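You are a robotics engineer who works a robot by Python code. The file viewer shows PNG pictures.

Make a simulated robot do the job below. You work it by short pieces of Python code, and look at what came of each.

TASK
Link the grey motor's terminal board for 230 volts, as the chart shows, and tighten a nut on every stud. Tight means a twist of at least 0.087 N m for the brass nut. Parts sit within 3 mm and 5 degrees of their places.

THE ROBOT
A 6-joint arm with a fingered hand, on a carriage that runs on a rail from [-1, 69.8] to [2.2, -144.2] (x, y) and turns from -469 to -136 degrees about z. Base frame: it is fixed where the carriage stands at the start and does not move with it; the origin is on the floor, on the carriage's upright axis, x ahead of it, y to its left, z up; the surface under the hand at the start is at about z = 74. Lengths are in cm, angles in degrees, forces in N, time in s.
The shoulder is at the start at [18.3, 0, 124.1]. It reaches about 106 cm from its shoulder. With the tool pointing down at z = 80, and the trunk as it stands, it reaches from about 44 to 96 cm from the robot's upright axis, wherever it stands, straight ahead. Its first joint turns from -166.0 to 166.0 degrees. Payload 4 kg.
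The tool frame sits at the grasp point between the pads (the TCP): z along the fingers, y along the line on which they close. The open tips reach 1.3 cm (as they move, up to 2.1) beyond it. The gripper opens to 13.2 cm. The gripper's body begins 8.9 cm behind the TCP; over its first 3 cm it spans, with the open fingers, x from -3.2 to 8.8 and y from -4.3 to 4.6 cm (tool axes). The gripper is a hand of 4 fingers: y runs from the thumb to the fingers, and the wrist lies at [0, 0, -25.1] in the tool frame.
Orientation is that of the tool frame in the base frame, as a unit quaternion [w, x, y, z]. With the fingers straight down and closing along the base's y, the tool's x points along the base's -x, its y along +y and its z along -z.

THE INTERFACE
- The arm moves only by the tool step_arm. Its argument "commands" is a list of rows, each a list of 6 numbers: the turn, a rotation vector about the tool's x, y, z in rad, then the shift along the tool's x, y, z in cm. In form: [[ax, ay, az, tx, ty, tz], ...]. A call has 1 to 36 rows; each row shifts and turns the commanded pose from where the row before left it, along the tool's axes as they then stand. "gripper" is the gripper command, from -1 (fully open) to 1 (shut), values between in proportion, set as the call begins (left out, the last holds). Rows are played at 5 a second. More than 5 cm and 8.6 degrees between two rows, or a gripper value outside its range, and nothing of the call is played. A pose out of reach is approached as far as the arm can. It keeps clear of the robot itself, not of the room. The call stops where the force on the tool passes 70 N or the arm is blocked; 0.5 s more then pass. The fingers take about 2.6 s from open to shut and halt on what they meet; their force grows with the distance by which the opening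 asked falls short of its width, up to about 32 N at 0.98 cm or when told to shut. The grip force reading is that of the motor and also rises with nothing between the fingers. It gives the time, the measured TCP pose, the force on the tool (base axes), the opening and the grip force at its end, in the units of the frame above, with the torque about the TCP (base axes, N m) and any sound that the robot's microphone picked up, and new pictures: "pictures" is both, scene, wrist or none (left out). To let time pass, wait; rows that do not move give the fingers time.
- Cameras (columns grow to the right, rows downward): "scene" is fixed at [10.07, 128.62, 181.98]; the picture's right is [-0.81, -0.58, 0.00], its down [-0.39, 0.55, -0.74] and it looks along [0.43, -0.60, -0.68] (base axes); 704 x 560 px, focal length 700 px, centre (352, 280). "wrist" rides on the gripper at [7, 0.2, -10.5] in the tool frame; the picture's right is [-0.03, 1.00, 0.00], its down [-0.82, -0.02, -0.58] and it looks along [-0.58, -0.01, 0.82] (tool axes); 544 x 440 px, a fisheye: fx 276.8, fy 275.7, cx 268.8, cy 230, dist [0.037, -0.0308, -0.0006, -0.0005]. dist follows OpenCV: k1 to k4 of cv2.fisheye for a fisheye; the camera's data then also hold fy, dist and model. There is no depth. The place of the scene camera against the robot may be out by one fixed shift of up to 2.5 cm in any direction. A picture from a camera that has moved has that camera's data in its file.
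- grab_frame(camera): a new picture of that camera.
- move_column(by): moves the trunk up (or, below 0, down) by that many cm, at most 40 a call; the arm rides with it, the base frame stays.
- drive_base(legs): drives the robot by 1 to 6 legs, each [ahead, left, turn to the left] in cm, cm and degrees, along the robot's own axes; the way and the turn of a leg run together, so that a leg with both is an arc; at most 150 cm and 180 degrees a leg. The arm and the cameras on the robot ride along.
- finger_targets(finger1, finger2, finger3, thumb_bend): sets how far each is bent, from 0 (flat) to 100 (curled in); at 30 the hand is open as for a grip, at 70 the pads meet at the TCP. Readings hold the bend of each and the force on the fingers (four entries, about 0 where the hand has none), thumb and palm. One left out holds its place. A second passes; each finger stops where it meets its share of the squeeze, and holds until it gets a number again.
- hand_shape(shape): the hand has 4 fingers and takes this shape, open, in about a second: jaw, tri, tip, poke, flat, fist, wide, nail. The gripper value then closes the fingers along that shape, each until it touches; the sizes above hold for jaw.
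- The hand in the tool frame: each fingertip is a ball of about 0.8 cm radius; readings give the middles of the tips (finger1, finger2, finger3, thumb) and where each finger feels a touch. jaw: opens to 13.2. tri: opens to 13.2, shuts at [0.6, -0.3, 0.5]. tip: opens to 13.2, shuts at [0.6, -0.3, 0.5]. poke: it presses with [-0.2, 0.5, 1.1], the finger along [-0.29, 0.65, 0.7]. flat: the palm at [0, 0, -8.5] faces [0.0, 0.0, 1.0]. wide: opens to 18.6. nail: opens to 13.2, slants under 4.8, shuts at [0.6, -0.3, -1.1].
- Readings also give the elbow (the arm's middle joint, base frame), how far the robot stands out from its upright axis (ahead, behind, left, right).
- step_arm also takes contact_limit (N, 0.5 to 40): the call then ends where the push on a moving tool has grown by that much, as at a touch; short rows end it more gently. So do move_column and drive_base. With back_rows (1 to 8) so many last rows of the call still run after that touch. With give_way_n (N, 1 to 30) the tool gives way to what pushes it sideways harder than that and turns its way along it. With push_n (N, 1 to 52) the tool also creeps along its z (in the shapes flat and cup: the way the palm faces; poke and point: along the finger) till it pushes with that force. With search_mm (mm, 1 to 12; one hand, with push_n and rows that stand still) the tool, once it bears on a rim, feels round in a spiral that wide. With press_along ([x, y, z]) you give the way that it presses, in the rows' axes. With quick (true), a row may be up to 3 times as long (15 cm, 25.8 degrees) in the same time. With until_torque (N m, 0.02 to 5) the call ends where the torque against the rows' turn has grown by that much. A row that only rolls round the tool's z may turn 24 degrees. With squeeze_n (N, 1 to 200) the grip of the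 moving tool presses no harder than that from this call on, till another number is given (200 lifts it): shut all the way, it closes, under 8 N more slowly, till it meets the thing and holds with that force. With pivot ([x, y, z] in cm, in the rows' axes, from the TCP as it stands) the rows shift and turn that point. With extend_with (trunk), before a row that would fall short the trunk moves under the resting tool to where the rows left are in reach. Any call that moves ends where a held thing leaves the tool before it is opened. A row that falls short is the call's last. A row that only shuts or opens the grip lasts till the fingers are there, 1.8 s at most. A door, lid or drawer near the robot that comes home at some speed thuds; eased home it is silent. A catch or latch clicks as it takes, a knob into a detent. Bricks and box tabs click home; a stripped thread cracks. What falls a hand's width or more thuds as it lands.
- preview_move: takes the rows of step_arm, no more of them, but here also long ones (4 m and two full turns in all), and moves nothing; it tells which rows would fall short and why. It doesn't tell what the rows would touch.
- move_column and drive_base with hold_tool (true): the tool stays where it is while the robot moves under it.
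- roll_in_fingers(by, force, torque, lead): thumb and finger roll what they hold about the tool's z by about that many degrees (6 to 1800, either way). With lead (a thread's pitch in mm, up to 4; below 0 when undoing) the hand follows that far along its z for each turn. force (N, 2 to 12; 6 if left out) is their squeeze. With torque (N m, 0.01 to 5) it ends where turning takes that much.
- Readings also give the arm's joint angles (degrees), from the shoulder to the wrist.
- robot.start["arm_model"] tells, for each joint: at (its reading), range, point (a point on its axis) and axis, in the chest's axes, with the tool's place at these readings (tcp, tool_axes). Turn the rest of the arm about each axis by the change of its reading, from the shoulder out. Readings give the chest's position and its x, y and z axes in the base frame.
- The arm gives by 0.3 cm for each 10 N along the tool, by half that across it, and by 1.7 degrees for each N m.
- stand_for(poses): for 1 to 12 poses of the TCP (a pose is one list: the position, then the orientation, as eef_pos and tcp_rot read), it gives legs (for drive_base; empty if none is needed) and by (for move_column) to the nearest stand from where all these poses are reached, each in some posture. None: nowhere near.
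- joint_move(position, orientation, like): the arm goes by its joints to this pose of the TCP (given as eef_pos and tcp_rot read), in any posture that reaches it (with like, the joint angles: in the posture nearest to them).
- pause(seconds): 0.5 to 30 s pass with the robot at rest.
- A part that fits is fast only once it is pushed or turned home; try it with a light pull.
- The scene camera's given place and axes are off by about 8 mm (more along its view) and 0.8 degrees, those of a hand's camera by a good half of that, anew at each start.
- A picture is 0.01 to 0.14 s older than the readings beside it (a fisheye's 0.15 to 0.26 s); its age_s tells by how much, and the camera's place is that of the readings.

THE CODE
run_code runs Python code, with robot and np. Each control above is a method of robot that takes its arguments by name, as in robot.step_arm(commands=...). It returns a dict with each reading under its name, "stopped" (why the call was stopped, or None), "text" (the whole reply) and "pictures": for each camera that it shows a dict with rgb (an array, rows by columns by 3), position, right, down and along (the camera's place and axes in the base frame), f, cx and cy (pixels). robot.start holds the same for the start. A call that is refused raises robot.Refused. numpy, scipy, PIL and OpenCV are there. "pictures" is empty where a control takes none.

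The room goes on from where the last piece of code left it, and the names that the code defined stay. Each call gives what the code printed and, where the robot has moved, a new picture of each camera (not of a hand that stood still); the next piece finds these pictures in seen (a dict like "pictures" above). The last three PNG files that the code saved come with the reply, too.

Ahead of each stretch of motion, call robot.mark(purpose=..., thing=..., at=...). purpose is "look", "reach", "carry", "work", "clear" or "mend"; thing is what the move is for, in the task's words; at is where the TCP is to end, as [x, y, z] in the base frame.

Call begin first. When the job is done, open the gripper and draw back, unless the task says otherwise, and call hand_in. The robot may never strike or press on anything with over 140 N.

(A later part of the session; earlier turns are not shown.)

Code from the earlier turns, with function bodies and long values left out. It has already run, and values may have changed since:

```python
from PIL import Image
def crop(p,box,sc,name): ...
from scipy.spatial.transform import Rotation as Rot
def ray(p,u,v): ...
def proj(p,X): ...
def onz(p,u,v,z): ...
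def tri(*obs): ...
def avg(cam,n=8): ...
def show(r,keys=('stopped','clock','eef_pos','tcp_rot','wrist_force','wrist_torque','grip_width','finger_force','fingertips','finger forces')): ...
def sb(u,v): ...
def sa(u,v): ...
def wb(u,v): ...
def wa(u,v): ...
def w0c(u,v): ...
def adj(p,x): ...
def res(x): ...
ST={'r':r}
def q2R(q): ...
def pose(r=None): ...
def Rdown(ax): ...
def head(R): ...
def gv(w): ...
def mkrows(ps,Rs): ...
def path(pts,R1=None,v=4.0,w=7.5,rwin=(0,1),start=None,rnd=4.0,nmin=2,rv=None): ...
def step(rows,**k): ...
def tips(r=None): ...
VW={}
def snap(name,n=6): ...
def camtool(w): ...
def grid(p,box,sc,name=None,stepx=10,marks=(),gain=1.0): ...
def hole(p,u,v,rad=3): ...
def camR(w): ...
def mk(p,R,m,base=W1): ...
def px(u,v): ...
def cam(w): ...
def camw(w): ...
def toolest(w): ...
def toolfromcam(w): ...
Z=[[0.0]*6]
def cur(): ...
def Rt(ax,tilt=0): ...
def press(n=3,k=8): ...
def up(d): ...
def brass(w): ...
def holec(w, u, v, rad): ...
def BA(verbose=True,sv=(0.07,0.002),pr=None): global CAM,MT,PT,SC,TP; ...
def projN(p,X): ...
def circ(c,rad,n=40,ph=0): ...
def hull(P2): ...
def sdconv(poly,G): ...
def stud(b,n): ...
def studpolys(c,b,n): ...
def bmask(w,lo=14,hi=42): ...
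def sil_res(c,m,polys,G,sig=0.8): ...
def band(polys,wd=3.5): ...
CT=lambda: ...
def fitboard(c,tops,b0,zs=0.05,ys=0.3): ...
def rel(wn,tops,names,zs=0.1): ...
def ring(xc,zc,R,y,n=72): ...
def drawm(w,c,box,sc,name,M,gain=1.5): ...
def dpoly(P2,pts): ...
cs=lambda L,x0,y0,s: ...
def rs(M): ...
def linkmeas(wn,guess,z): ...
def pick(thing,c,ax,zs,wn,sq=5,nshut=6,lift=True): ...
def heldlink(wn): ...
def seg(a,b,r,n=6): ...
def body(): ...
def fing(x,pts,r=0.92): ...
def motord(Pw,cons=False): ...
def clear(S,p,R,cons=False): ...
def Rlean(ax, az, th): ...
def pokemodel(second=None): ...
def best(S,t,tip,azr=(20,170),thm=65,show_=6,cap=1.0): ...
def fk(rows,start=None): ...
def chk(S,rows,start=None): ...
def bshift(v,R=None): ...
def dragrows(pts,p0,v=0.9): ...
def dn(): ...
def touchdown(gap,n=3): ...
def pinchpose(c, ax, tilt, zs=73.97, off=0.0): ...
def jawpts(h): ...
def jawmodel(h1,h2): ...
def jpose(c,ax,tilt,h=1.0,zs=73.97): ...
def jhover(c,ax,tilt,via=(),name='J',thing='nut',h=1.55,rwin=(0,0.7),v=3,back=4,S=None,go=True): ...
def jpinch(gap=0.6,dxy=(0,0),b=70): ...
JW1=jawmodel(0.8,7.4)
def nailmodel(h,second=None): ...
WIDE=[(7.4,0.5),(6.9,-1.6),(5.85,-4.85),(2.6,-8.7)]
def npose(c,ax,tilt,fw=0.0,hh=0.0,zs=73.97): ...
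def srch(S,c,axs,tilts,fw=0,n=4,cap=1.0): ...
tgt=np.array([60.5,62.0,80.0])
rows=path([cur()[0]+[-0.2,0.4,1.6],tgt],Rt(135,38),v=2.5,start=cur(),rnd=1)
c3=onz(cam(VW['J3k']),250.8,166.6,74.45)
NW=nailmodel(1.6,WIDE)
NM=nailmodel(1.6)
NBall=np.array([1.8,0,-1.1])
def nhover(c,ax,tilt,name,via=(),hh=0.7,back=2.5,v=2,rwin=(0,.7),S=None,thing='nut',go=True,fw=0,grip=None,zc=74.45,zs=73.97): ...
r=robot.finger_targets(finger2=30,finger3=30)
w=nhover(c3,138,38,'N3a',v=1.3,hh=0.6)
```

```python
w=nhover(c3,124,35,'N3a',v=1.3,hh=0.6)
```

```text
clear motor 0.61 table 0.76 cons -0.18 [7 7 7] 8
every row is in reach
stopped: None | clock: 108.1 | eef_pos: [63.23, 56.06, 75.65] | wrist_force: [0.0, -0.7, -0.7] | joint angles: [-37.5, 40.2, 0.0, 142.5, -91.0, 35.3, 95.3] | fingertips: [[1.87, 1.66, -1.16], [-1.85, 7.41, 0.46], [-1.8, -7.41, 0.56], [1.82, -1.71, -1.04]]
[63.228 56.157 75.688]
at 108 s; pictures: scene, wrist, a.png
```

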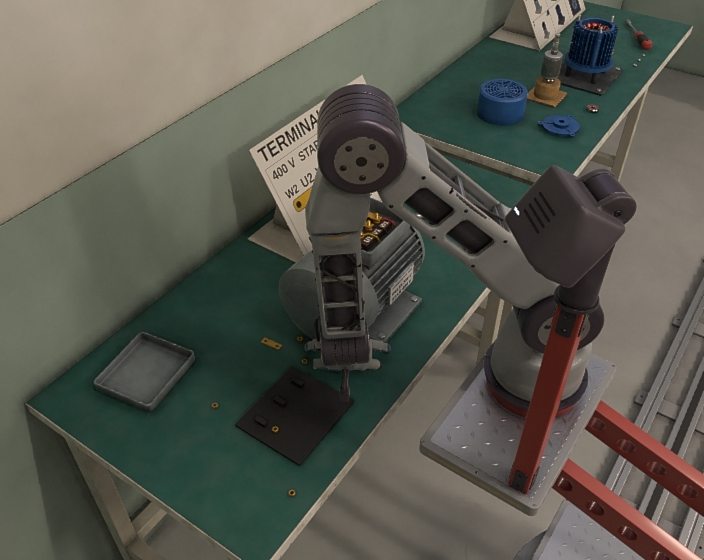

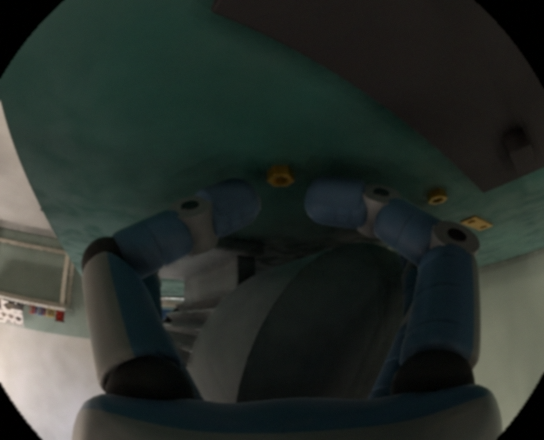

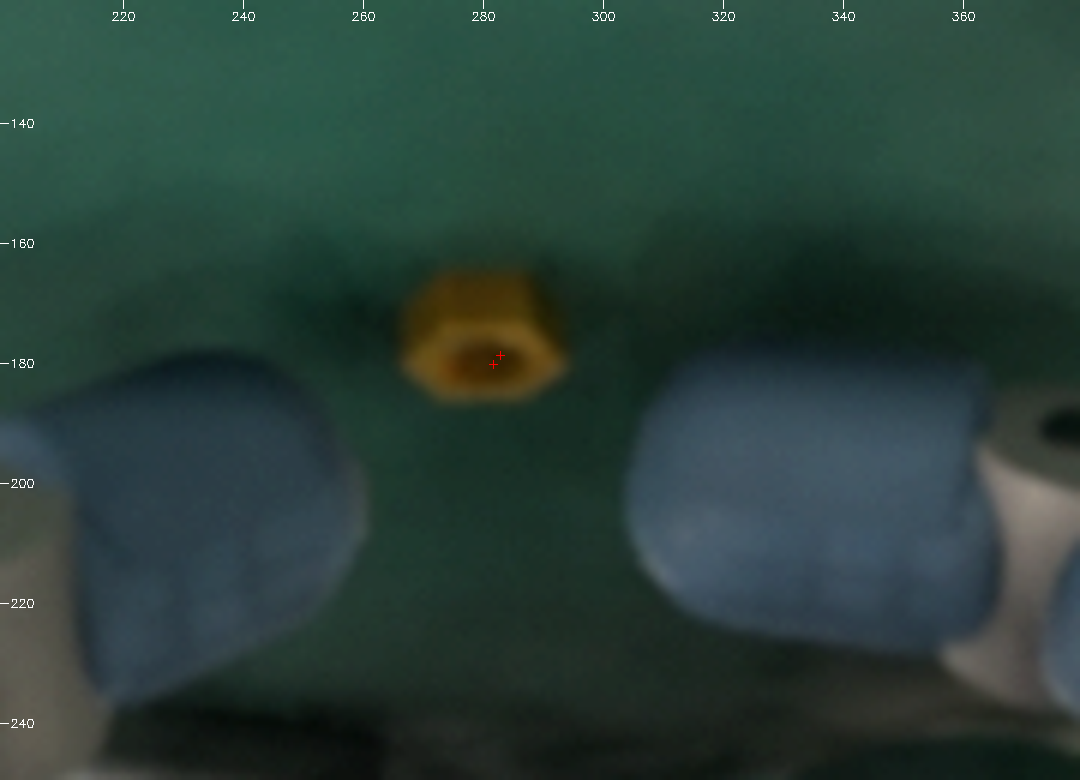

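```python
r=step([bshift([0,0,-0.25])]*2+[bshift([0,0,-0.1])]*5,contact_limit=3,squeeze_n=5); show(r,('stopped','clock','eef_pos','wrist_force','finger forces','touch','fingertips'))
w=snap('N3b',2)
tiny=[0,0,0,0,0,0.001]
for i in range(4):
    r=step([tiny,tiny],gripper=1,squeeze_n=5); show(r,('stopped','clock','shape','fingertips','wrist_force','finger forces','touch'))
    if min(r['finger forces'][0],r['finger forces'][4])>2.5: break
held=min(r['finger forces'][0],r['finger forces'][4])>2.5
a=np.radians(124); out=np.array([np.cos(a),np.sin(a),0])
robot.mark(purpose='carry',thing='nut',at=(pose()[0]+out*3+[0,0,1]).tolist())
r=step([bshift(out*0.3+[0,0,0.2]),bshift(out*0.8+[0,0,0.3]),bshift(out*1.0+[0,0,0.3]),bshift(out*0.6+[0,0,0.2])]); show(r,('stopped','clock','eef_pos','fingertips','wrist_force','finger forces','touch'))
w=snap('N3c',4); Image.fromarray(np.hstack([grid(VW[k],(220,140,350,250),5,None,20,[],2.2) for k in('N3b','N3c')])).save('a.png')
```

```text
stopped: stopped in row 4: the force on the tool changed by as much as was asked; the commanded pose now lies on the row's line, as far along as the tool got | clock: 109.4 | eef_pos: [63.2, 56.15, 75.23] | wrist_force: [0.0, -0.5, 0.9] | finger forces: [0.1, 0.1, 0.1, 0.1, 0.8, 0.0] | touch: [None, None, None, [2.26, -1.56, -0.06]] | fingertips: [[1.87, 1.66, -1.16], [-1.85, 7.41, 0.46], [-1.8, -7.41, 0.56], [1.8, -1.7, -1.15]]
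stopped: None | clock: 114.7 | shape: nail | fingertips: [[1.84, -0.14, -1.4], [-1.76, 3.19, -0.95], [-1.7, -0.31, -1.31], [1.78, -2.79, -1.1]] | wrist_force: [0.4, 6.7, 0.2] | finger forces: [1.9, 5.4, 0.0, 0.0, 0.1, 0.0] | touch: [[2.28, -0.23, -0.72], [-2.34, 3.01, -0.75], None, None]
stopped: None | clock: 115.2 | shape: nail | fingertips: [[1.84, -0.14, -1.4], [-1.76, 3.19, -0.95], [-1.7, -0.31, -1.31], [1.78, -2.79, -1.1]] | wrist_force: [1.0, 4.9, -0.2] | finger forces: [1.2, 5.2, 0.0, 0.0, 0.1, 0.0] | touch: [[2.32, -0.22, -0.73], [-2.36, 2.96, -0.69], None, None]
stopped: None | clock: 115.7 | shape: nail | fingertips: [[1.84, -0.14, -1.4], [-1.76, 3.19, -0.95], [-1.7, -0.31, -1.31], [1.78, -2.79, -1.1]] | wrist_force: [0.8, 5.3, -1.4] | finger forces: [1.3, 5.0, 0.1, 0.1, 0.0, 0.0] | touch: [[2.32, -0.16, -0.75], [-2.38, 2.93, -0.71], None, None]
stopped: None | clock: 116.2 | shape: nail | fingertips: [[1.84, -0.14, -1.4], [-1.76, 3.19, -0.95], [-1.7, -0.31, -1.31], [1.78, -2.79, -1.1]] | wrist_force: [0.8, 5.1, -0.8] | finger forces: [1.3, 4.9, 0.0, 0.0, 0.1, 0.0] | touch: [[2.23, -0.24, -0.71], [-2.38, 2.88, -0.74], None, None]
stopped: None | clock: 117.5 | eef_pos: [61.78, 58.23, 76.24] | fingertips: [[1.78, 0.34, -1.16], [-1.87, 2.28, -1.1], [-1.84, -0.35, -1.12], [1.79, -2.99, -1.06]] | wrist_force: [0.2, -1.2, 0.0] | finger forces: [0.1, 0.0, 0.0, 0.0, 0.1, 0.1] | touch: None
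at 118 s; pictures: scene, wrist, a.png
```

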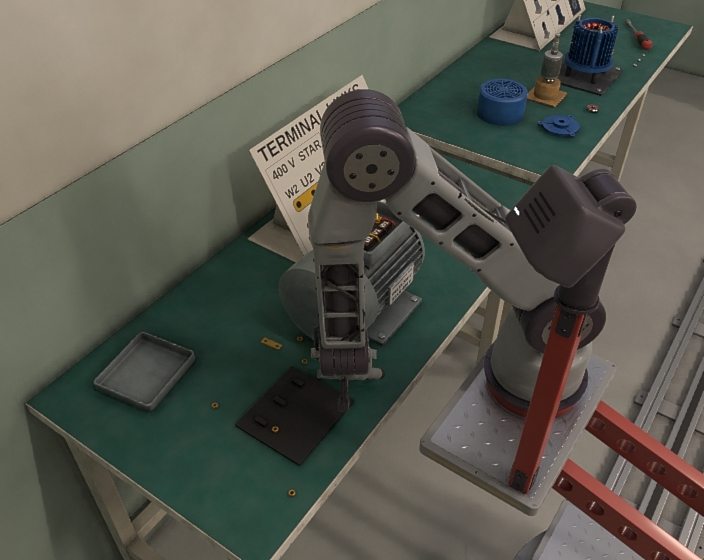

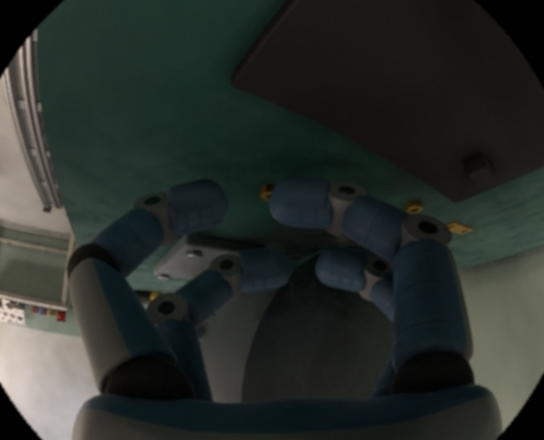

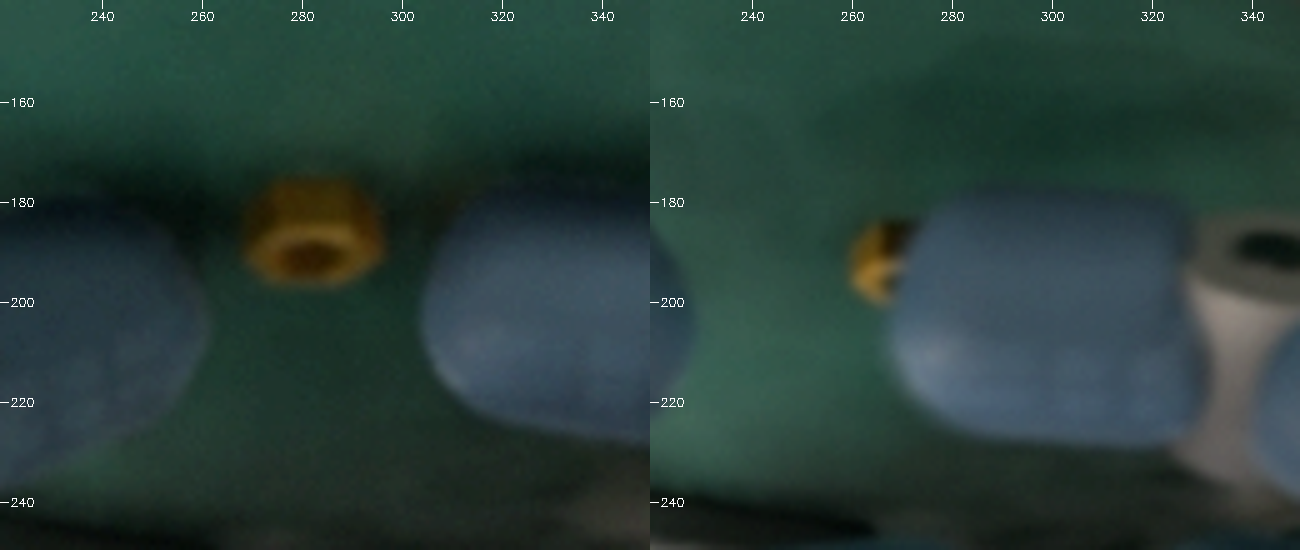

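```python
T=toolfromcam(VW['N3b']); q=T[0]+T[1].apply([-2.36,2.96,-0.72]); print('touch',q,motord(q[None]),motord(q[None],True))
c3=onz(cam(VW['N3c']),269.5,195.5,74.45); print('n3',c3)
for uv in [(343,163),(420,109),(450,172)]: print('lid',onz(cam(VW['PK']),*uv,76.5))
HB=np.array([-1.8,0,0.5])
def hpose(c,az,t,hh=0.0,zs=73.97):
    R=Rt(az+180,-t); tt=np.radians(t); return np.r_[c[0],c[1],zs+0.52*np.sin(tt)+0.9*np.cos(tt)+hh]-R.apply(HB),R
HS=jawmodel(7.4,1.6); hm=HS[(HS[:,2]<-0.5)|(HS[:,0]>0)]
for nm,c,azs in(('n3',c3,range(90,150,10)),('n2',[70.3,61.0],(70,80,90,100)),('n1',[74.9,56.8],(40,45,50,55,60))):
    print(nm)
    for az in azs:
        print('  ',az,[ (t,round(clear(HS,*hpose(c,az,t))[0],2),round(clear(hm,*hpose(c,az,t))[1],2)) for t in(65,70,75)])
for nm,c,az in(('n3',c3,125),('n3d',[60.5,68],120),('n2',[70.3,61],90),('n2d',[75.5,68],90),('n1',[74.9,56.8],50),('n1d',[82,69],55)):
    p,R=hpose(c,az,70); print(nm,robot.stand_for(poses=[[*p.tolist(),*np.roll(R.as_quat(),1).tolist()]])['text'].replace('\n',' '))
```

```text
touch [66.499 56.52  77.18 ] [-0.272] [-0.802]
n3 [61.602 57.498 74.45 ]
lid [88.373 72.989 76.5  ]
lid [86.    87.021 76.5  ]
lid [98.45  89.261 76.5  ]
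n3
   90 [(65, np.float64(-2.54), np.float64(0.47)), (70, np.float64(-2.34), np.float64(0.32)), (75, np.float64(-2.11), np.float64(0.17))]
   100 [(65, np.float64(-1.48), np.float64(0.47)), (70, np.float64(-1.19), np.float64(0.32)), (75, np.float64(-0.9), np.float64(0.17))]
   110 [(65, np.float64(-0.16), np.float64(0.47)), (70, np.float64(0.11), np.float64(0.32)), (75, np.float64(0.39), np.float64(0.17))]
   120 [(65, np.float64(1.12), np.float64(0.47)), (70, np.float64(1.37), np.float64(0.32)), (75, np.float64(1.64), np.float64(0.17))]
   130 [(65, np.float64(2.34), np.float64(0.47)), (70, np.float64(2.56), np.float64(0.32)), (75, np.float64(2.79), np.float64(0.17))]
   140 [(65, np.float64(3.16), np.float64(0.47)), (70, np.float64(3.2), np.float64(0.32)), (75, np.float64(3.23), np.float64(0.17))]
n2
   70 [(65, np.float64(-0.33), np.float64(-0.18)), (70, np.float64(-0.09), np.float64(-0.44)), (75, np.float64(0.17), np.float64(-0.76))]
   80 [(65, np.float64(0.87), np.float64(-0.02)), (70, np.float64(1.11), np.float64(-0.2)), (75, np.float64(1.36), np.float64(-0.55))]
   90 [(65, np.float64(2.07), np.float64(0.32)), (70, np.float64(2.29), np.float64(0.08)), (75, np.float64(2.52), np.float64(-0.17))]
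   100 [(65, np.float64(0.89), np.float64(0.47)), (70, np.float64(1.12), np.float64(0.32)), (75, np.float64(1.37), np.float64(0.04))]
n1
   40 [(65, np.float64(0.42), np.float64(0.47)), (70, np.float64(0.56), np.float64(0.32)), (75, np.float64(0.71), np.float64(0.17))]
   45 [(65, np.float64(0.86), np.float64(0.47)), (70, np.float64(0.99), np.float64(0.32)), (75, np.float64(1.14), np.float64(0.17))]
   50 [(65, np.float64(1.09), np.float64(0.47)), (70, np.float64(1.13), np.float64(0.32)), (75, np.float64(1.17), np.float64(0.17))]
   55 [(65, np.float64(0.99), np.float64(0.47)), (70, np.float64(1.03), np.float64(0.32)), (75, np.float64(1.07), np.float64(0.17))]
   60 [(65, np.float64(0.44), np.float64(0.47)), (70, np.float64(0.69), np.float64(0.32)), (75, np.float64(0.94), np.float64(0.17))]
n3 legs: [] by: 0.0
n3d legs: [] by: 0.0
n2 legs: [] by: 0.0
n2d legs: [] by: -10.0
n1 legs: [[-0.07, 6.94, 0.0]] by: -10.0
n1d legs: [[-0.29, 21.95, 0.0]] by: -10.0
at 120 s; pictures: scene, wrist
```

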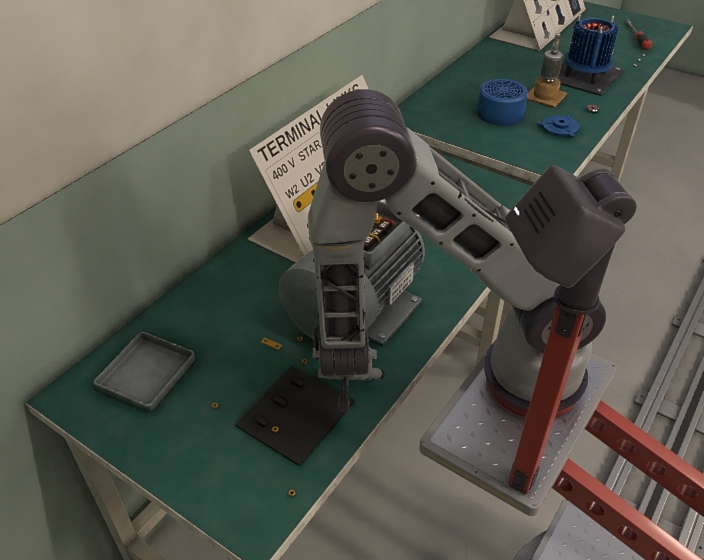

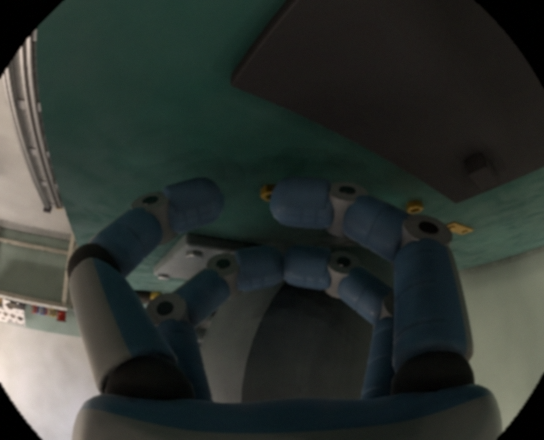

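```python
def Rz(a): return Rot.from_euler('z',a,degrees=True)
def Rpar(az,lean,roll): return Rlean(az,az,lean)*Rz(roll)
def smooth(n,e=0.25):
    tt=np.linspace(0,1,401); vel=np.minimum(1,np.minimum(tt,1-tt)/e+0.12); c=np.r_[0,np.cumsum((vel[1:]+vel[:-1])/2)]; return np.interp(np.linspace(0,1,n+1),tt,c/c[-1])
def fnrows(fn,v=4,w=8.2,start=None):
    p0,R0=start or cur(); q0,Q0=fn(0.0)
    for n in range(3,70):
        us=smooth(n); L=[fn(u) for u in us]
        ps=[p+(p0-q0)*(1-u) for (p,R),u in zip(L,us)]; Rs=[Rot.from_rotvec((R0*Q0.inv()).as_rotvec()*(1-u))*R for (p,R),u in zip(L,us)]
        rows=np.array(mkrows(ps,Rs))
        if np.linalg.norm(rows[:,3:],axis=1).max()<=v and np.degrees(np.linalg.norm(rows[:,:3],axis=1)).max()<=w: break
    return rows.tolist()
pA=np.array([62,68,85.]); RA=Rpar(115,38,0)
rows1=path([cur()[0]+[-1,3,3],pA],RA,v=3,start=cur(),rnd=2); chk(NM,rows1)
pB,RB=hpose(c3,125,70,hh=2.0); pB=pB+RB.apply([0,0,-2.5])
for sg in(1,-1):
    fn=lambda u:(pA+(pB-pA)*np.clip((u-0.45)/0.55,0,1)**1.5,Rpar(115+10*u,38+32*u**1.5,sg*180*min(1,u/0.92)))
    rows2=fnrows(fn,start=(pA,RA)); chk(jawmodel(7.4,7.4),rows2,(pA,RA)); print(len(rows1)+len(rows2))
    print(sg,robot.preview_move(commands=(rows1[:0]+mkrows([cur()[0],pA],[cur()[1],RA])+rows2))['text'] if len(rows2)<36 else 'long')
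print(robot.preview_move(commands=rows1)['text'])
```

```text
clear motor 1.33 table 2.06 cons 0.59 [0 0 0] 6
clear motor 2.52 table 2.14 cons 1.37 [20 29 19] 30
36
1 would fall short: row 17, 18, 19, 20, 21, 22, 23, 24, 25, 26, 27, 28, 29, 30, 31 (row 17: joint 6 at its end (1 is at the shoulder); short by 0.4 cm and 6.0 degrees; another posture of the arm reaches the last pose; with extend_with the robot looks for a place from which the rows are in reach)
fingertips at the last pose, as now bent (base frame): [[60.0, 60.1, 81.6], [58.9, 60.4, 78.1], [59.8, 61.0, 78.1], [62.6, 61.3, 81.5]]
clear motor 3.52 table 2.14 cons 2.93 [ 9 31  8] 32
38
-1 every row is in reach
fingertips at the last pose, as now bent (base frame): [[60.0, 60.1, 81.6], [58.9, 60.4, 78.1], [59.8, 61.0, 78.1], [62.6, 61.4, 81.5]]
every row is in reach
fingertips at the last pose, as now bent (base frame): [[60.9, 70.2, 85.0], [62.9, 67.7, 86.9], [61.9, 67.2, 86.9], [58.4, 68.7, 84.6]]
at 123 s; pictures: scene, wrist
```

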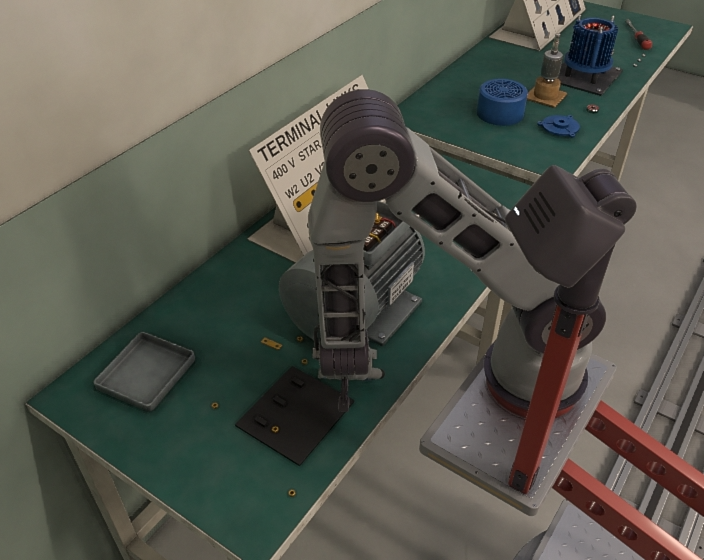

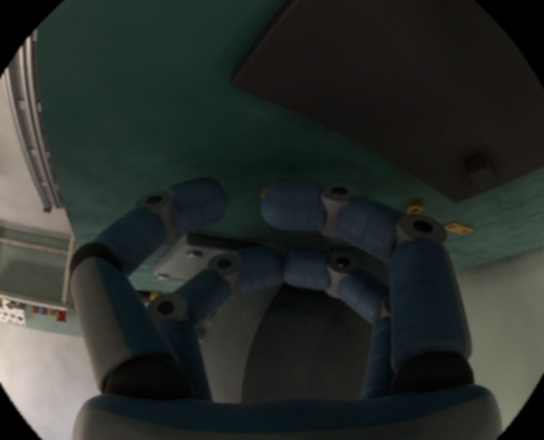

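```python
robot.mark(purpose='mend',thing='nut',at=pB.tolist())
r=step(rows1,gripper=gv(4.8),squeeze_n=200); show(r,('stopped','clock','eef_pos','fingertips'))
r=robot.finger_targets(finger1=30,thumb_bend=30,finger2=65,finger3=65); ST['r']=r; show(r,('clock','bend','fingertips'))
sg=-1; rows2=fnrows(fn); print(len(rows2))
r=step(rows2+Z*2); show(r,('stopped','clock','eef_pos','wrist_force','joint angles','bend','fingertips')); print(pB)
w=snap('H3a',4); c_=cam(w); T=toolfromcam(w)
grid(w,(160,160,420,360),4,'a.png',20,[proj(c_,c3),proj(c_,PT['n2'])],2.0)
```

```text
stopped: None | clock: 124.4 | eef_pos: [61.96, 68.42, 84.95] | fingertips: [[1.8, 3.22, -1.09], [-1.76, 3.2, -0.9], [-1.77, -3.19, -0.98], [1.77, -3.27, -1.06]]
clock: 125.6 | bend: [51.0, 69.0, 69.0, 32.0] | fingertips: [[1.76, 4.01, 0.14], [-1.78, 1.33, 0.09], [-1.78, -1.14, 0.19], [1.81, -7.36, 0.48]]
32
stopped: None | clock: 132.5 | eef_pos: [60.22, 59.01, 79.68] | wrist_force: [-0.2, 0.7, -0.6] | joint angles: [-59.7, 53.6, 0.0, 134.5, -67.8, 66.6, -82.1] | bend: [30.0, 65.0, 65.0, 32.0] | fingertips: [[1.82, 7.35, 0.64], [-1.78, 1.62, 0.53], [-1.83, -1.58, 0.46], [1.83, -7.64, 0.44]]
[60.339 59.303 79.484]
at 133 s; pictures: scene, wrist, a.png
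```

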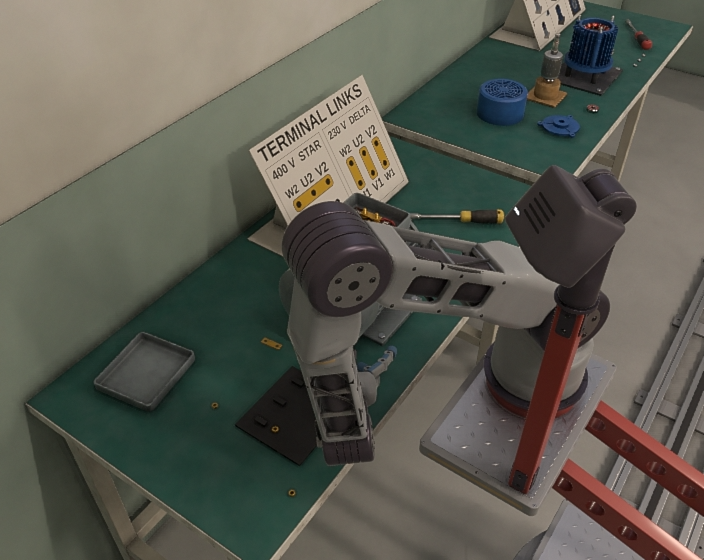

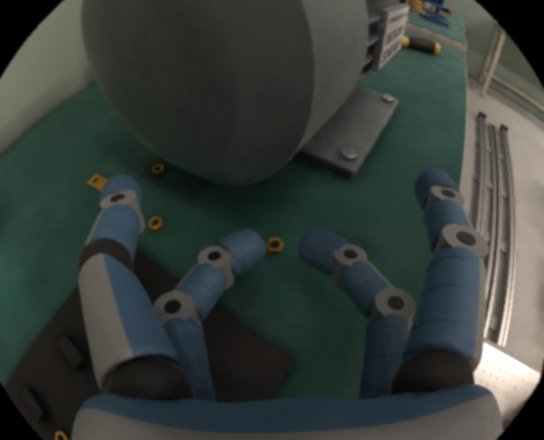

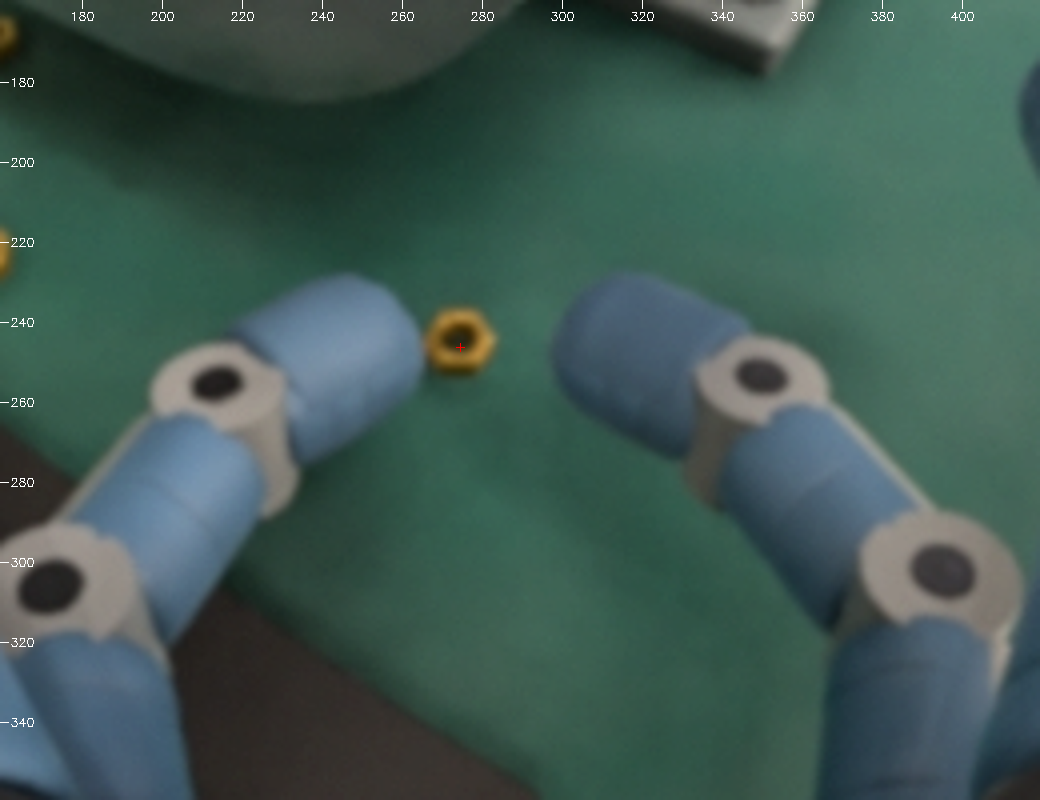

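```python
def hgrab(c,az,t,wn,name):
    p,R=hpose(c,az,t,hh=0.25)
    rows=path([p+[0,0,0.9],p],R,v=1.2,start=toolfromcam(VW[wn]),rnd=0.8); chk(HS,rows)
    robot.mark(purpose='reach',thing='nut',at=(p-[0,0,0.25]).tolist())
    r=step(rows+[bshift([0,0,-0.1],R)]*6,contact_limit=3,squeeze_n=8); show(r,('stopped','clock','eef_pos','wrist_force','finger forces','touch')); print(tips()[[1,2]])
    snap(name+'t',3)
    return r
c3=onz(cam(VW['H3a']),274.5,244.2,74.45); print(c3)
r=hgrab(c3,125,70,'H3a','H3')
w=VW['H3t']; T=toolfromcam(w); grid(w,(220,200,350,300),7,'a.png',20,[proj(cam(w),np.r_[(T[0]+T[1].apply(HB))[:2],74.45])],2.0)
```

```text
[61.685 57.368 74.45 ]
clear motor 1.85 table 0.19 cons 1.34 [3 3 1] 4
stopped: stopped in row 7: the force on the tool changed by as much as was asked; the commanded pose now lies on the row's line, as far along as the tool got | clock: 135.1 | eef_pos: [61.89, 57.34, 76.73] | wrist_force: [-0.6, 0.2, 0.8] | finger forces: [0.0, 1.2, 0.1, 0.1, 0.0, 0.1] | touch: [None, [-2.32, 1.46, 1.29], None, None]
[[60.516 56.458 74.8  ]
 [63.081 58.392 74.85 ]]
at 135 s; pictures: scene, wrist, a.png
```

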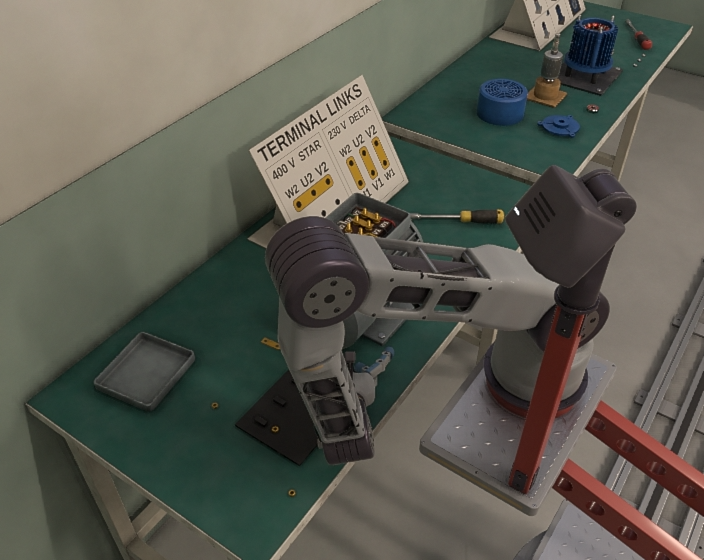

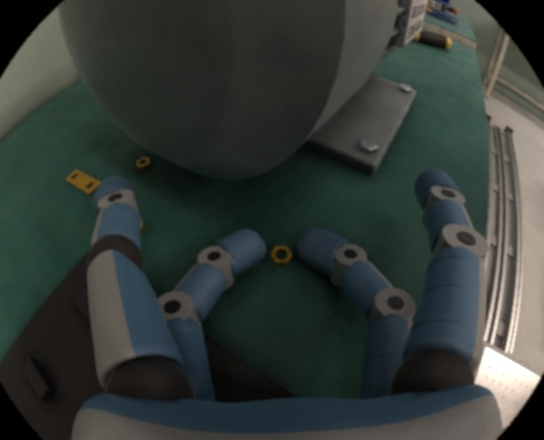

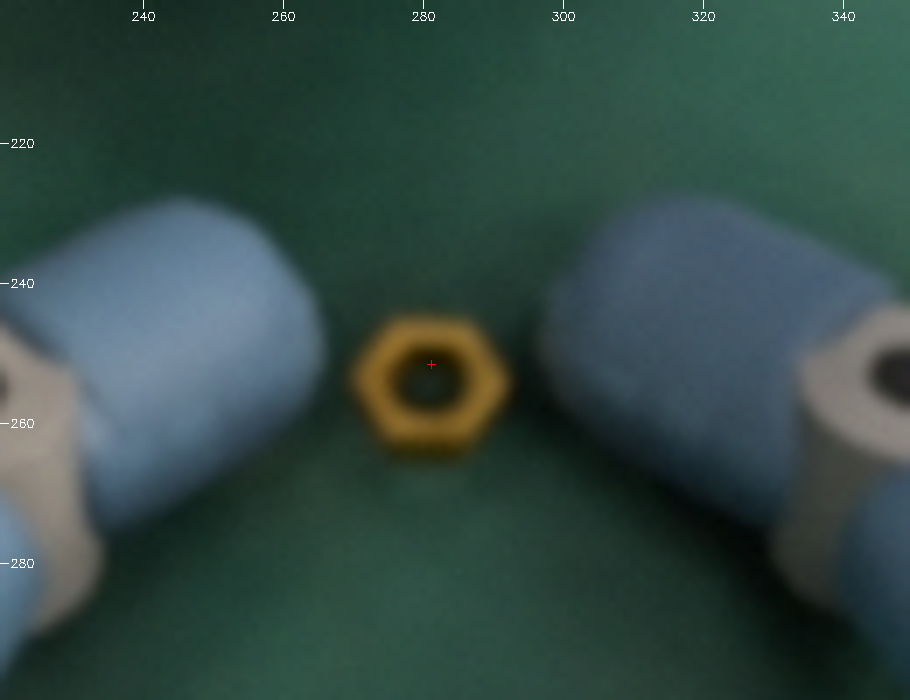

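```python
def hclose(back,az,name):
    a=np.radians(az); u=np.array([np.cos(a),np.sin(a),0])
    r=step([bshift(u*back+[0,0,0.1])])
    r=robot.finger_targets(finger2=70,finger3=70); ST['r']=r; show(r,('clock','eef_pos','bend','fingertips','wrist_force','finger forces','touch'))
    snap(name+'c',3); return min(r['finger forces'][1:3])>1.5
ok=hclose(0.12,125,'H3'); ks=['H3c']
if ok:
    robot.mark(purpose='carry',thing='nut',at=[60.5,68,77.5])
    r=step([bshift([-0.1,0.15,0.3]),bshift([-0.3,0.5,0.5]),bshift([-0.3,0.5,0.4])]); show(r,('stopped','clock','eef_pos','fingertips','wrist_force','finger forces','touch')); snap('H3l',3); ks.append('H3l')
Image.fromarray(np.hstack([grid(VW[k],(230,210,335,295),6,None,20,[],2.0) for k in ks])).save('a.png')
```

```text
clock: 137.0 | eef_pos: [61.8, 57.37, 76.78] | bend: [30.0, 68.0, 69.0, 30.0] | fingertips: [[1.82, 7.35, 0.64], [-1.79, 1.06, 0.7], [-1.81, -1.05, 0.55], [1.81, -7.94, 0.43]] | wrist_force: [0.3, -0.4, 1.3] | finger forces: [0.0, 2.4, 2.3, 0.0, 0.0, 0.0] | touch: [None, [-2.19, 0.6, 0.72], [-2.21, -0.52, 0.76], None]
stopped: stopped in row 3: the held thing left the tool; the commanded pose is now the measured one | clock: 138.1 | eef_pos: [61.4, 58.08, 77.5] | fingertips: [[1.82, 7.35, 0.64], [-1.78, 0.85, 0.55], [-1.71, -0.8, 0.45], [1.81, -7.94, 0.43]] | wrist_force: [-0.8, -0.4, -0.5] | finger forces: [0.0, 0.1, 0.1, 0.0, 0.0, 0.0] | touch: None
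at 138 s; pictures: scene, wrist, a.png
```

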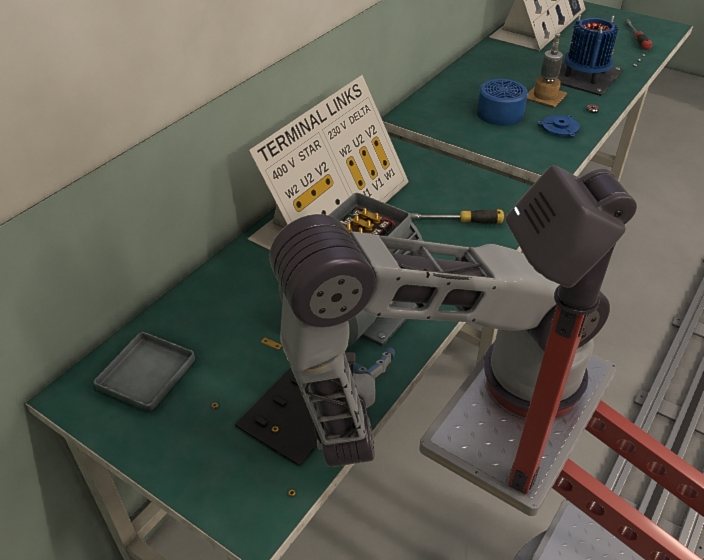

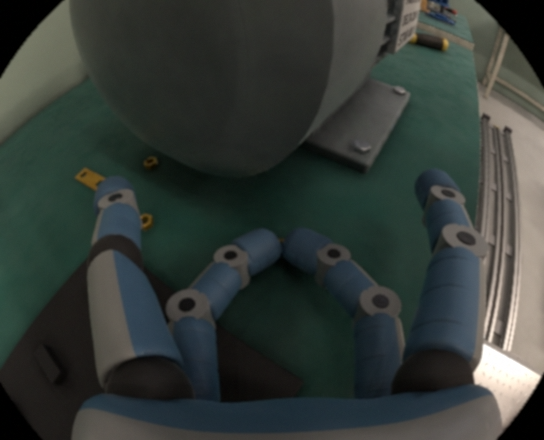

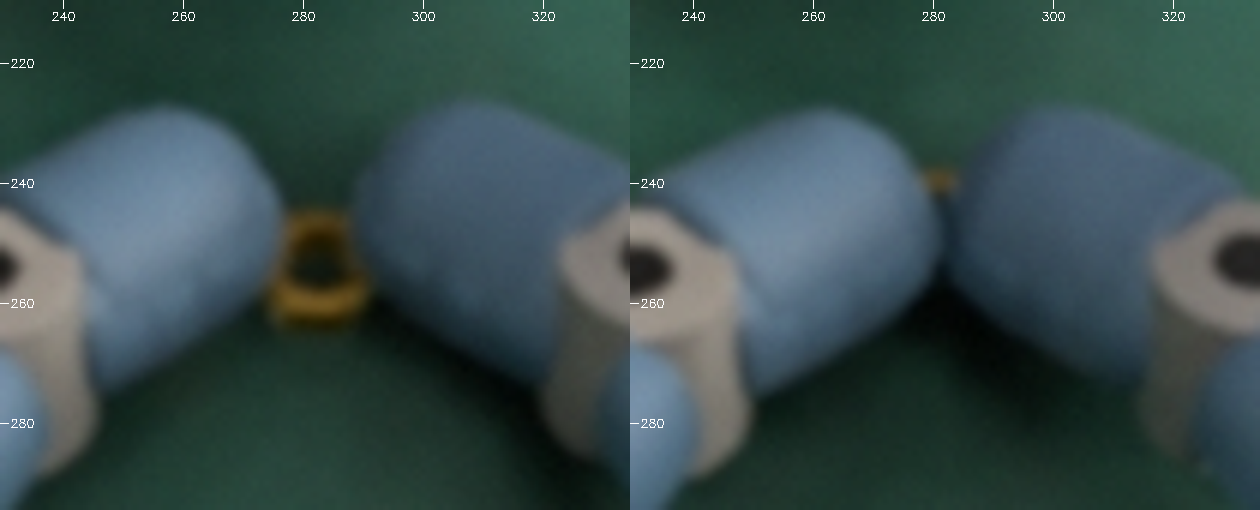

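```python
NL=nailmodel(1.75)
def levelok(c,S=NL,axs=range(0,360,10),zs=73.97):
    o=[]
    for ax in axs:
        p,R=npose(c,ax,0,zs=zs); a=min(clear(S,p+[0,0,dz],R)[0] for dz in(0,3,6,9)); b_=clear(S,p,R)[1]
        if b_>-0.05: o.append((round(float(a),2),ax))
    return sorted(o,reverse=True)[:3]
c3=np.array([61.7,57.4])
for az in(125,135,145,155,165):
    for d in(4,5,6,7):
        c=c3+d*np.array([np.cos(np.radians(az)),np.sin(np.radians(az))]); print(az,d,c.round(1),levelok(c))
c1=np.array([74.9,56.8])
for az in(20,35,50,70,85):
    for d in(5,7,9):
        c=c1+d*np.array([np.cos(np.radians(az)),np.sin(np.radians(az))]); print('n1',az,d,c.round(1),levelok(c))
print(onz(cam(VW['H3l']),280.5,246.3,74.45))
```

```text
125 4 [59.4 60.7] [(-1.06, 120), (-1.09, 130), (-1.26, 140)]
125 5 [58.8 61.5] [(-0.27, 110), (-0.96, 100), (-1.14, 90)]
125 6 [58.3 62.3] [(0.01, 100), (-0.14, 90), (-0.78, 80)]
125 7 [57.7 63.1] []
135 4 [58.9 60.2] [(-0.89, 20), (-1.01, 130), (-1.16, 120)]
135 5 [58.2 60.9] [(-0.03, 130), (-0.18, 120), (-0.68, 50)]
135 6 [57.5 61.6] [(0.31, 50), (0.21, 110), (-0.08, 100)]
135 7 [56.8 62.3] [(1.29, 50), (1.14, 40), (1.14, 30)]
145 4 [58.4 59.7] [(0.08, 0), (-0.05, 10), (-0.45, 20)]
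145 5 [57.6 60.3] [(-0.25, 130), (-0.29, 140), (-0.46, 30)]
145 6 [56.8 60.8] [(0.7, 130), (0.39, 120), (0.35, 30)]
145 7 [56.  61.4] [(2.89, 10), (2.04, 0), (2.01, 20)]
155 4 [58.1 59.1] [(0.27, 270), (0.26, 10), (-0.28, 20)]
155 5 [57.2 59.5] [(0.89, 10), (0.65, 20), (-0.01, 30)]
155 6 [56.3 59.9] [(1.63, 20), (1.49, 10), (0.88, 30)]
155 7 [55.4 60.4] [(2.62, 20), (2.24, 10), (1.78, 30)]
165 4 [57.8 58.4] [(0.04, 280), (-0.03, 20), (-0.2, 10)]
165 5 [56.9 58.7] [(1.01, 280), (0.93, 20), (0.3, 270)]
165 6 [55.9 59. ] [(1.7, 20), (1.25, 30), (1.06, 270)]
165 7 [54.9 59.2] [(2.44, 20), (2.22, 30), (1.53, 10)]
n1 20 5 [79.6 58.5] [(-1.74, 280), (-1.82, 180), (-1.94, 270)]
n1 20 7 [81.5 59.2] [(-0.22, 270), (-0.49, 170), (-0.58, 180)]
n1 20 9 [83.4 59.9] [(1.15, 270), (1.08, 170), (0.9, 160)]
n1 35 5 [79.  59.7] [(-1.12, 290), (-1.55, 280), (-1.7, 190)]
n1 35 7 [80.6 60.8] [(0.1, 280), (0.07, 190), (0.03, 290)]
n1 35 9 [82.3 62. ] [(1.76, 180), (1.75, 280), (1.31, 290)]
n1 50 5 [78.1 60.6] [(-0.8, 300), (-1.02, 200), (-1.47, 290)]
n1 50 7 [79.4 62.2] [(0.71, 300), (0.49, 200), (-0.04, 190)]
n1 50 9 [80.7 63.7] [(2.22, 300), (2.01, 200), (1.94, 190)]
n1 70 5 [76.6 61.5] [(-0.91, 310), (-1.02, 210), (-1.33, 320)]
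n1 70 7 [77.3 63.4] [(1.04, 310), (0.85, 210), (0.54, 320)]
n1 70 9 [78.  65.3] [(2.98, 310), (2.72, 210), (2.41, 320)]
n1 85 5 [75.3 61.8] [(-1.03, 320), (-1.18, 210), (-1.53, 220)]
n1 85 7 [75.5 63.8] [(0.57, 210), (0.46, 220), (0.01, 100)]
n1 85 9 [75.7 65.8] [(2.48, 210), (2.45, 220), (1.96, 200)]
[61.747 57.444 74.45 ]
at 138 s; pictures: none, as the robot has not moved
```

```python
HC=jawmodel(7.4,0.8); hcm=HC[(HC[:,2]<-0.5)|(HC[:,0]>0)]
def U(az): a=np.radians(az); return np.array([np.cos(a),np.sin(a),0])
c3=np.array([61.72,57.42,0]); p,R=hpose(c3-1.2*U(125),125,70,hh=0.2); T=cur()
rows=path([p+[0,0,0.7],p],R,v=1.0,start=T,rnd=0.6); chk(HC,rows,T)
pull=path([p-[0,0,.2]+U(125)*1.2,p-[0,0,.2]+U(125)*1.2+U(158)*5.4],R,v=0.9,start=(p-[0,0,.2],R),rnd=1); chk(hcm,pull,(p-[0,0,.2],R))
print(robot.preview_move(commands=rows+pull)['text'].split('\n')[0])
robot.mark(purpose='mend',thing='nut',at=p.tolist())
r=step(rows+[bshift([0,0,-0.1],R)]*5,contact_limit=3); show(r,('stopped','clock','eef_pos','wrist_force','finger forces','touch')); print(tips()[[1,2]])
w=snap('H3v',3); grid(w,(220,210,350,310),7,'a.png',20,[],2.0)
```

```text
clear motor 0.91 table 0.14 cons 0.91 [3 3 3] 4
clear motor 1.12 table 0.05 cons 1.12 [0 8 0] 10
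every row is in reach
stopped: stopped in row 9: the force on the tool changed by as much as was asked; the commanded pose now lies on the row's line, as far along as the tool got | clock: 140.8 | eef_pos: [62.39, 56.39, 76.72] | wrist_force: [0.0, 0.3, 1.0] | finger forces: [0.1, 0.4, 0.7, 0.1, 0.0, 0.0] | touch: [None, [-2.54, 0.8, 1.1], [-2.33, -0.66, 1.19], None]
[[61.588 55.983 74.807]
 [62.951 56.983 74.959]]
at 141 s; pictures: scene, wrist, a.png
```

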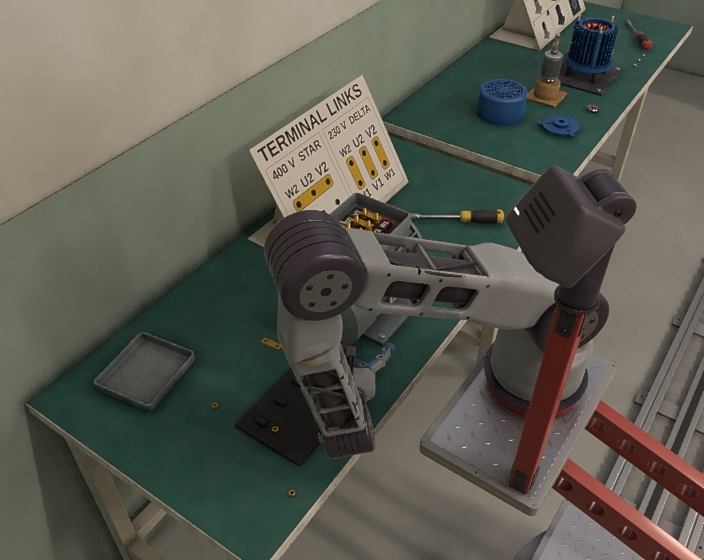

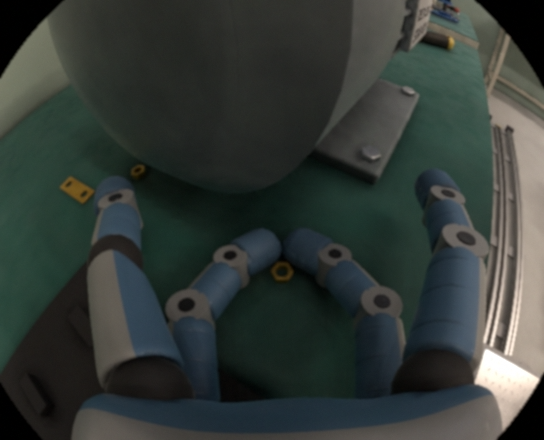

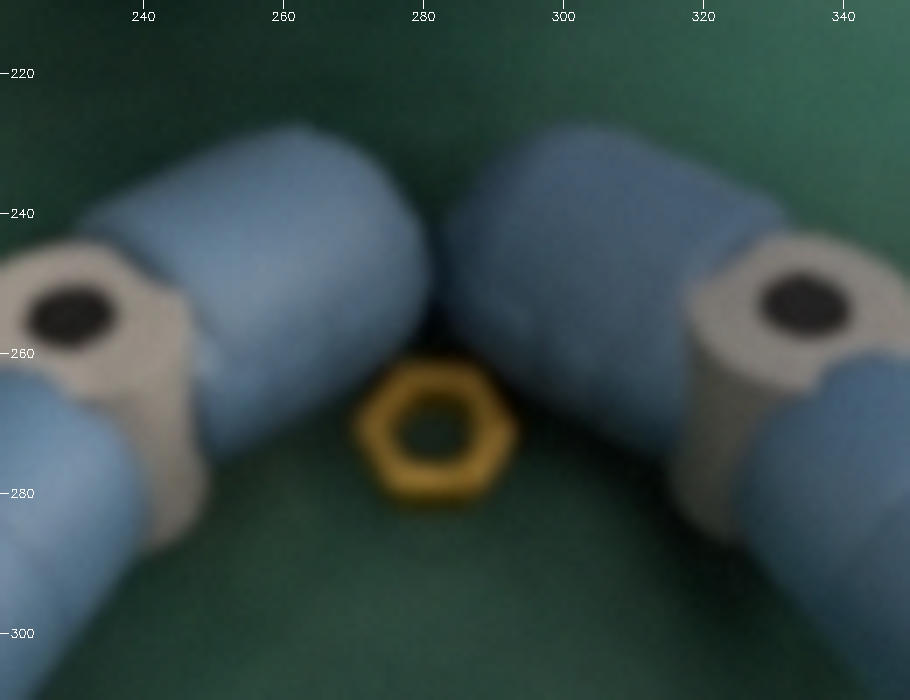

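```python
P_,R_=cur()
pull=path([P_+U(125)*1.2,P_+U(125)*1.2+U(158)*5.2],None,v=0.8,start=(P_,R_),rnd=1)
robot.mark(purpose='carry',thing='nut',at=(P_+U(125)*1.2+U(158)*5.2).tolist())
r=step(pull+Z,push_n=1.2,press_along=dn()); show(r,('stopped','clock','eef_pos','wrist_force','finger forces','touch')); print(tips()[[1,2]])
w=snap('H3w',3); grid(w,(220,210,350,310),7,'a.png',20,[],2.0)
```

```text
stopped: stopped in row 8: the held thing left the tool; the commanded pose is now the measured one | clock: 142.8 | eef_pos: [59.0, 58.47, 76.62] | wrist_force: [-0.3, -0.1, 1.0] | finger forces: [0.0, 0.2, 0.2, 0.0, 0.0, 0.0] | touch: None
[[58.334 58.144 74.809]
 [59.557 59.066 74.859]]
at 143 s; pictures: scene, wrist, a.png
```

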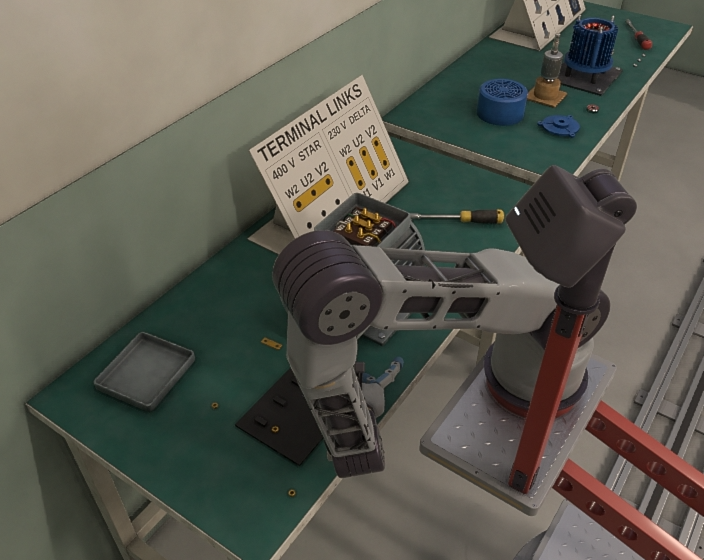

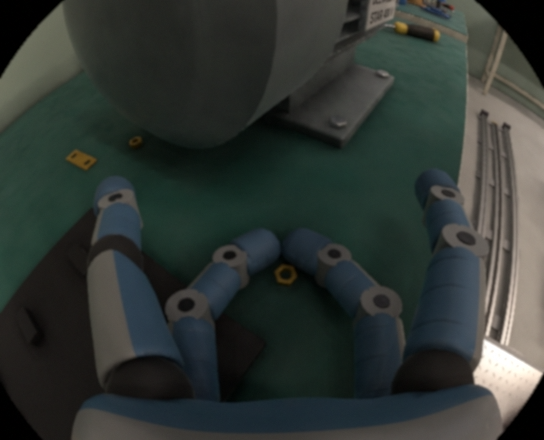

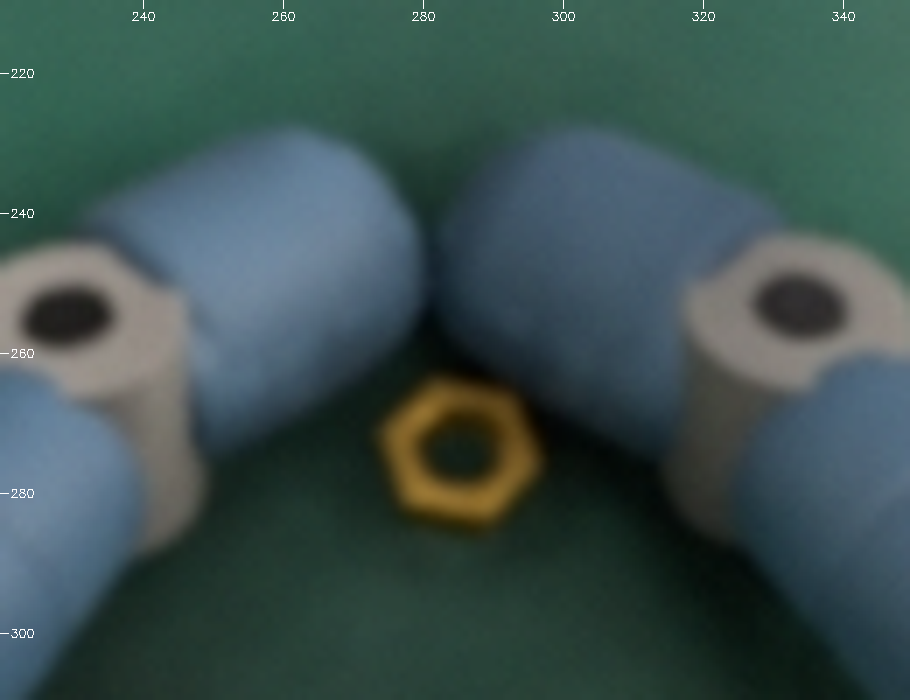

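```python
print(onz(cam(VW['H3w']),285,273.5,74.45))
r=step([bshift(U(168)*s_) for s_ in(0.3,0.6,0.7,0.6,0.35)]); show(r,('stopped','clock','eef_pos','wrist_force','finger forces'))
robot.mark(purpose='clear',thing='nut',at=(pose()[0]+[0,0,2]).tolist())
r=step([bshift(-U(140)*0.2+[0,0,0.4]),bshift([0,0,0.8]),bshift([0,0,0.8])]+Z); show(r,('stopped','clock','eef_pos','wrist_force','finger forces'))
w=snap('H3x',3); grid(w,(220,230,350,330),7,'a.png',20,[],2.0)
```

```text
[58.007 59.535 74.45 ]
stopped: None | clock: 144.2 | eef_pos: [56.51, 59.07, 76.69] | wrist_force: [1.6, 0.9, 3.6] | finger forces: [0.0, 0.3, 3.1, 0.0, 0.0, 0.0]
stopped: stopped in row 2: the held thing left the tool; the commanded pose is now the measured one | clock: 144.9 | eef_pos: [56.53, 59.05, 76.7] | wrist_force: [0.2, -1.0, 0.9] | finger forces: [0.0, 0.2, 1.2, 0.1, 0.1, 0.0]
at 145 s; pictures: scene, wrist, a.png
```

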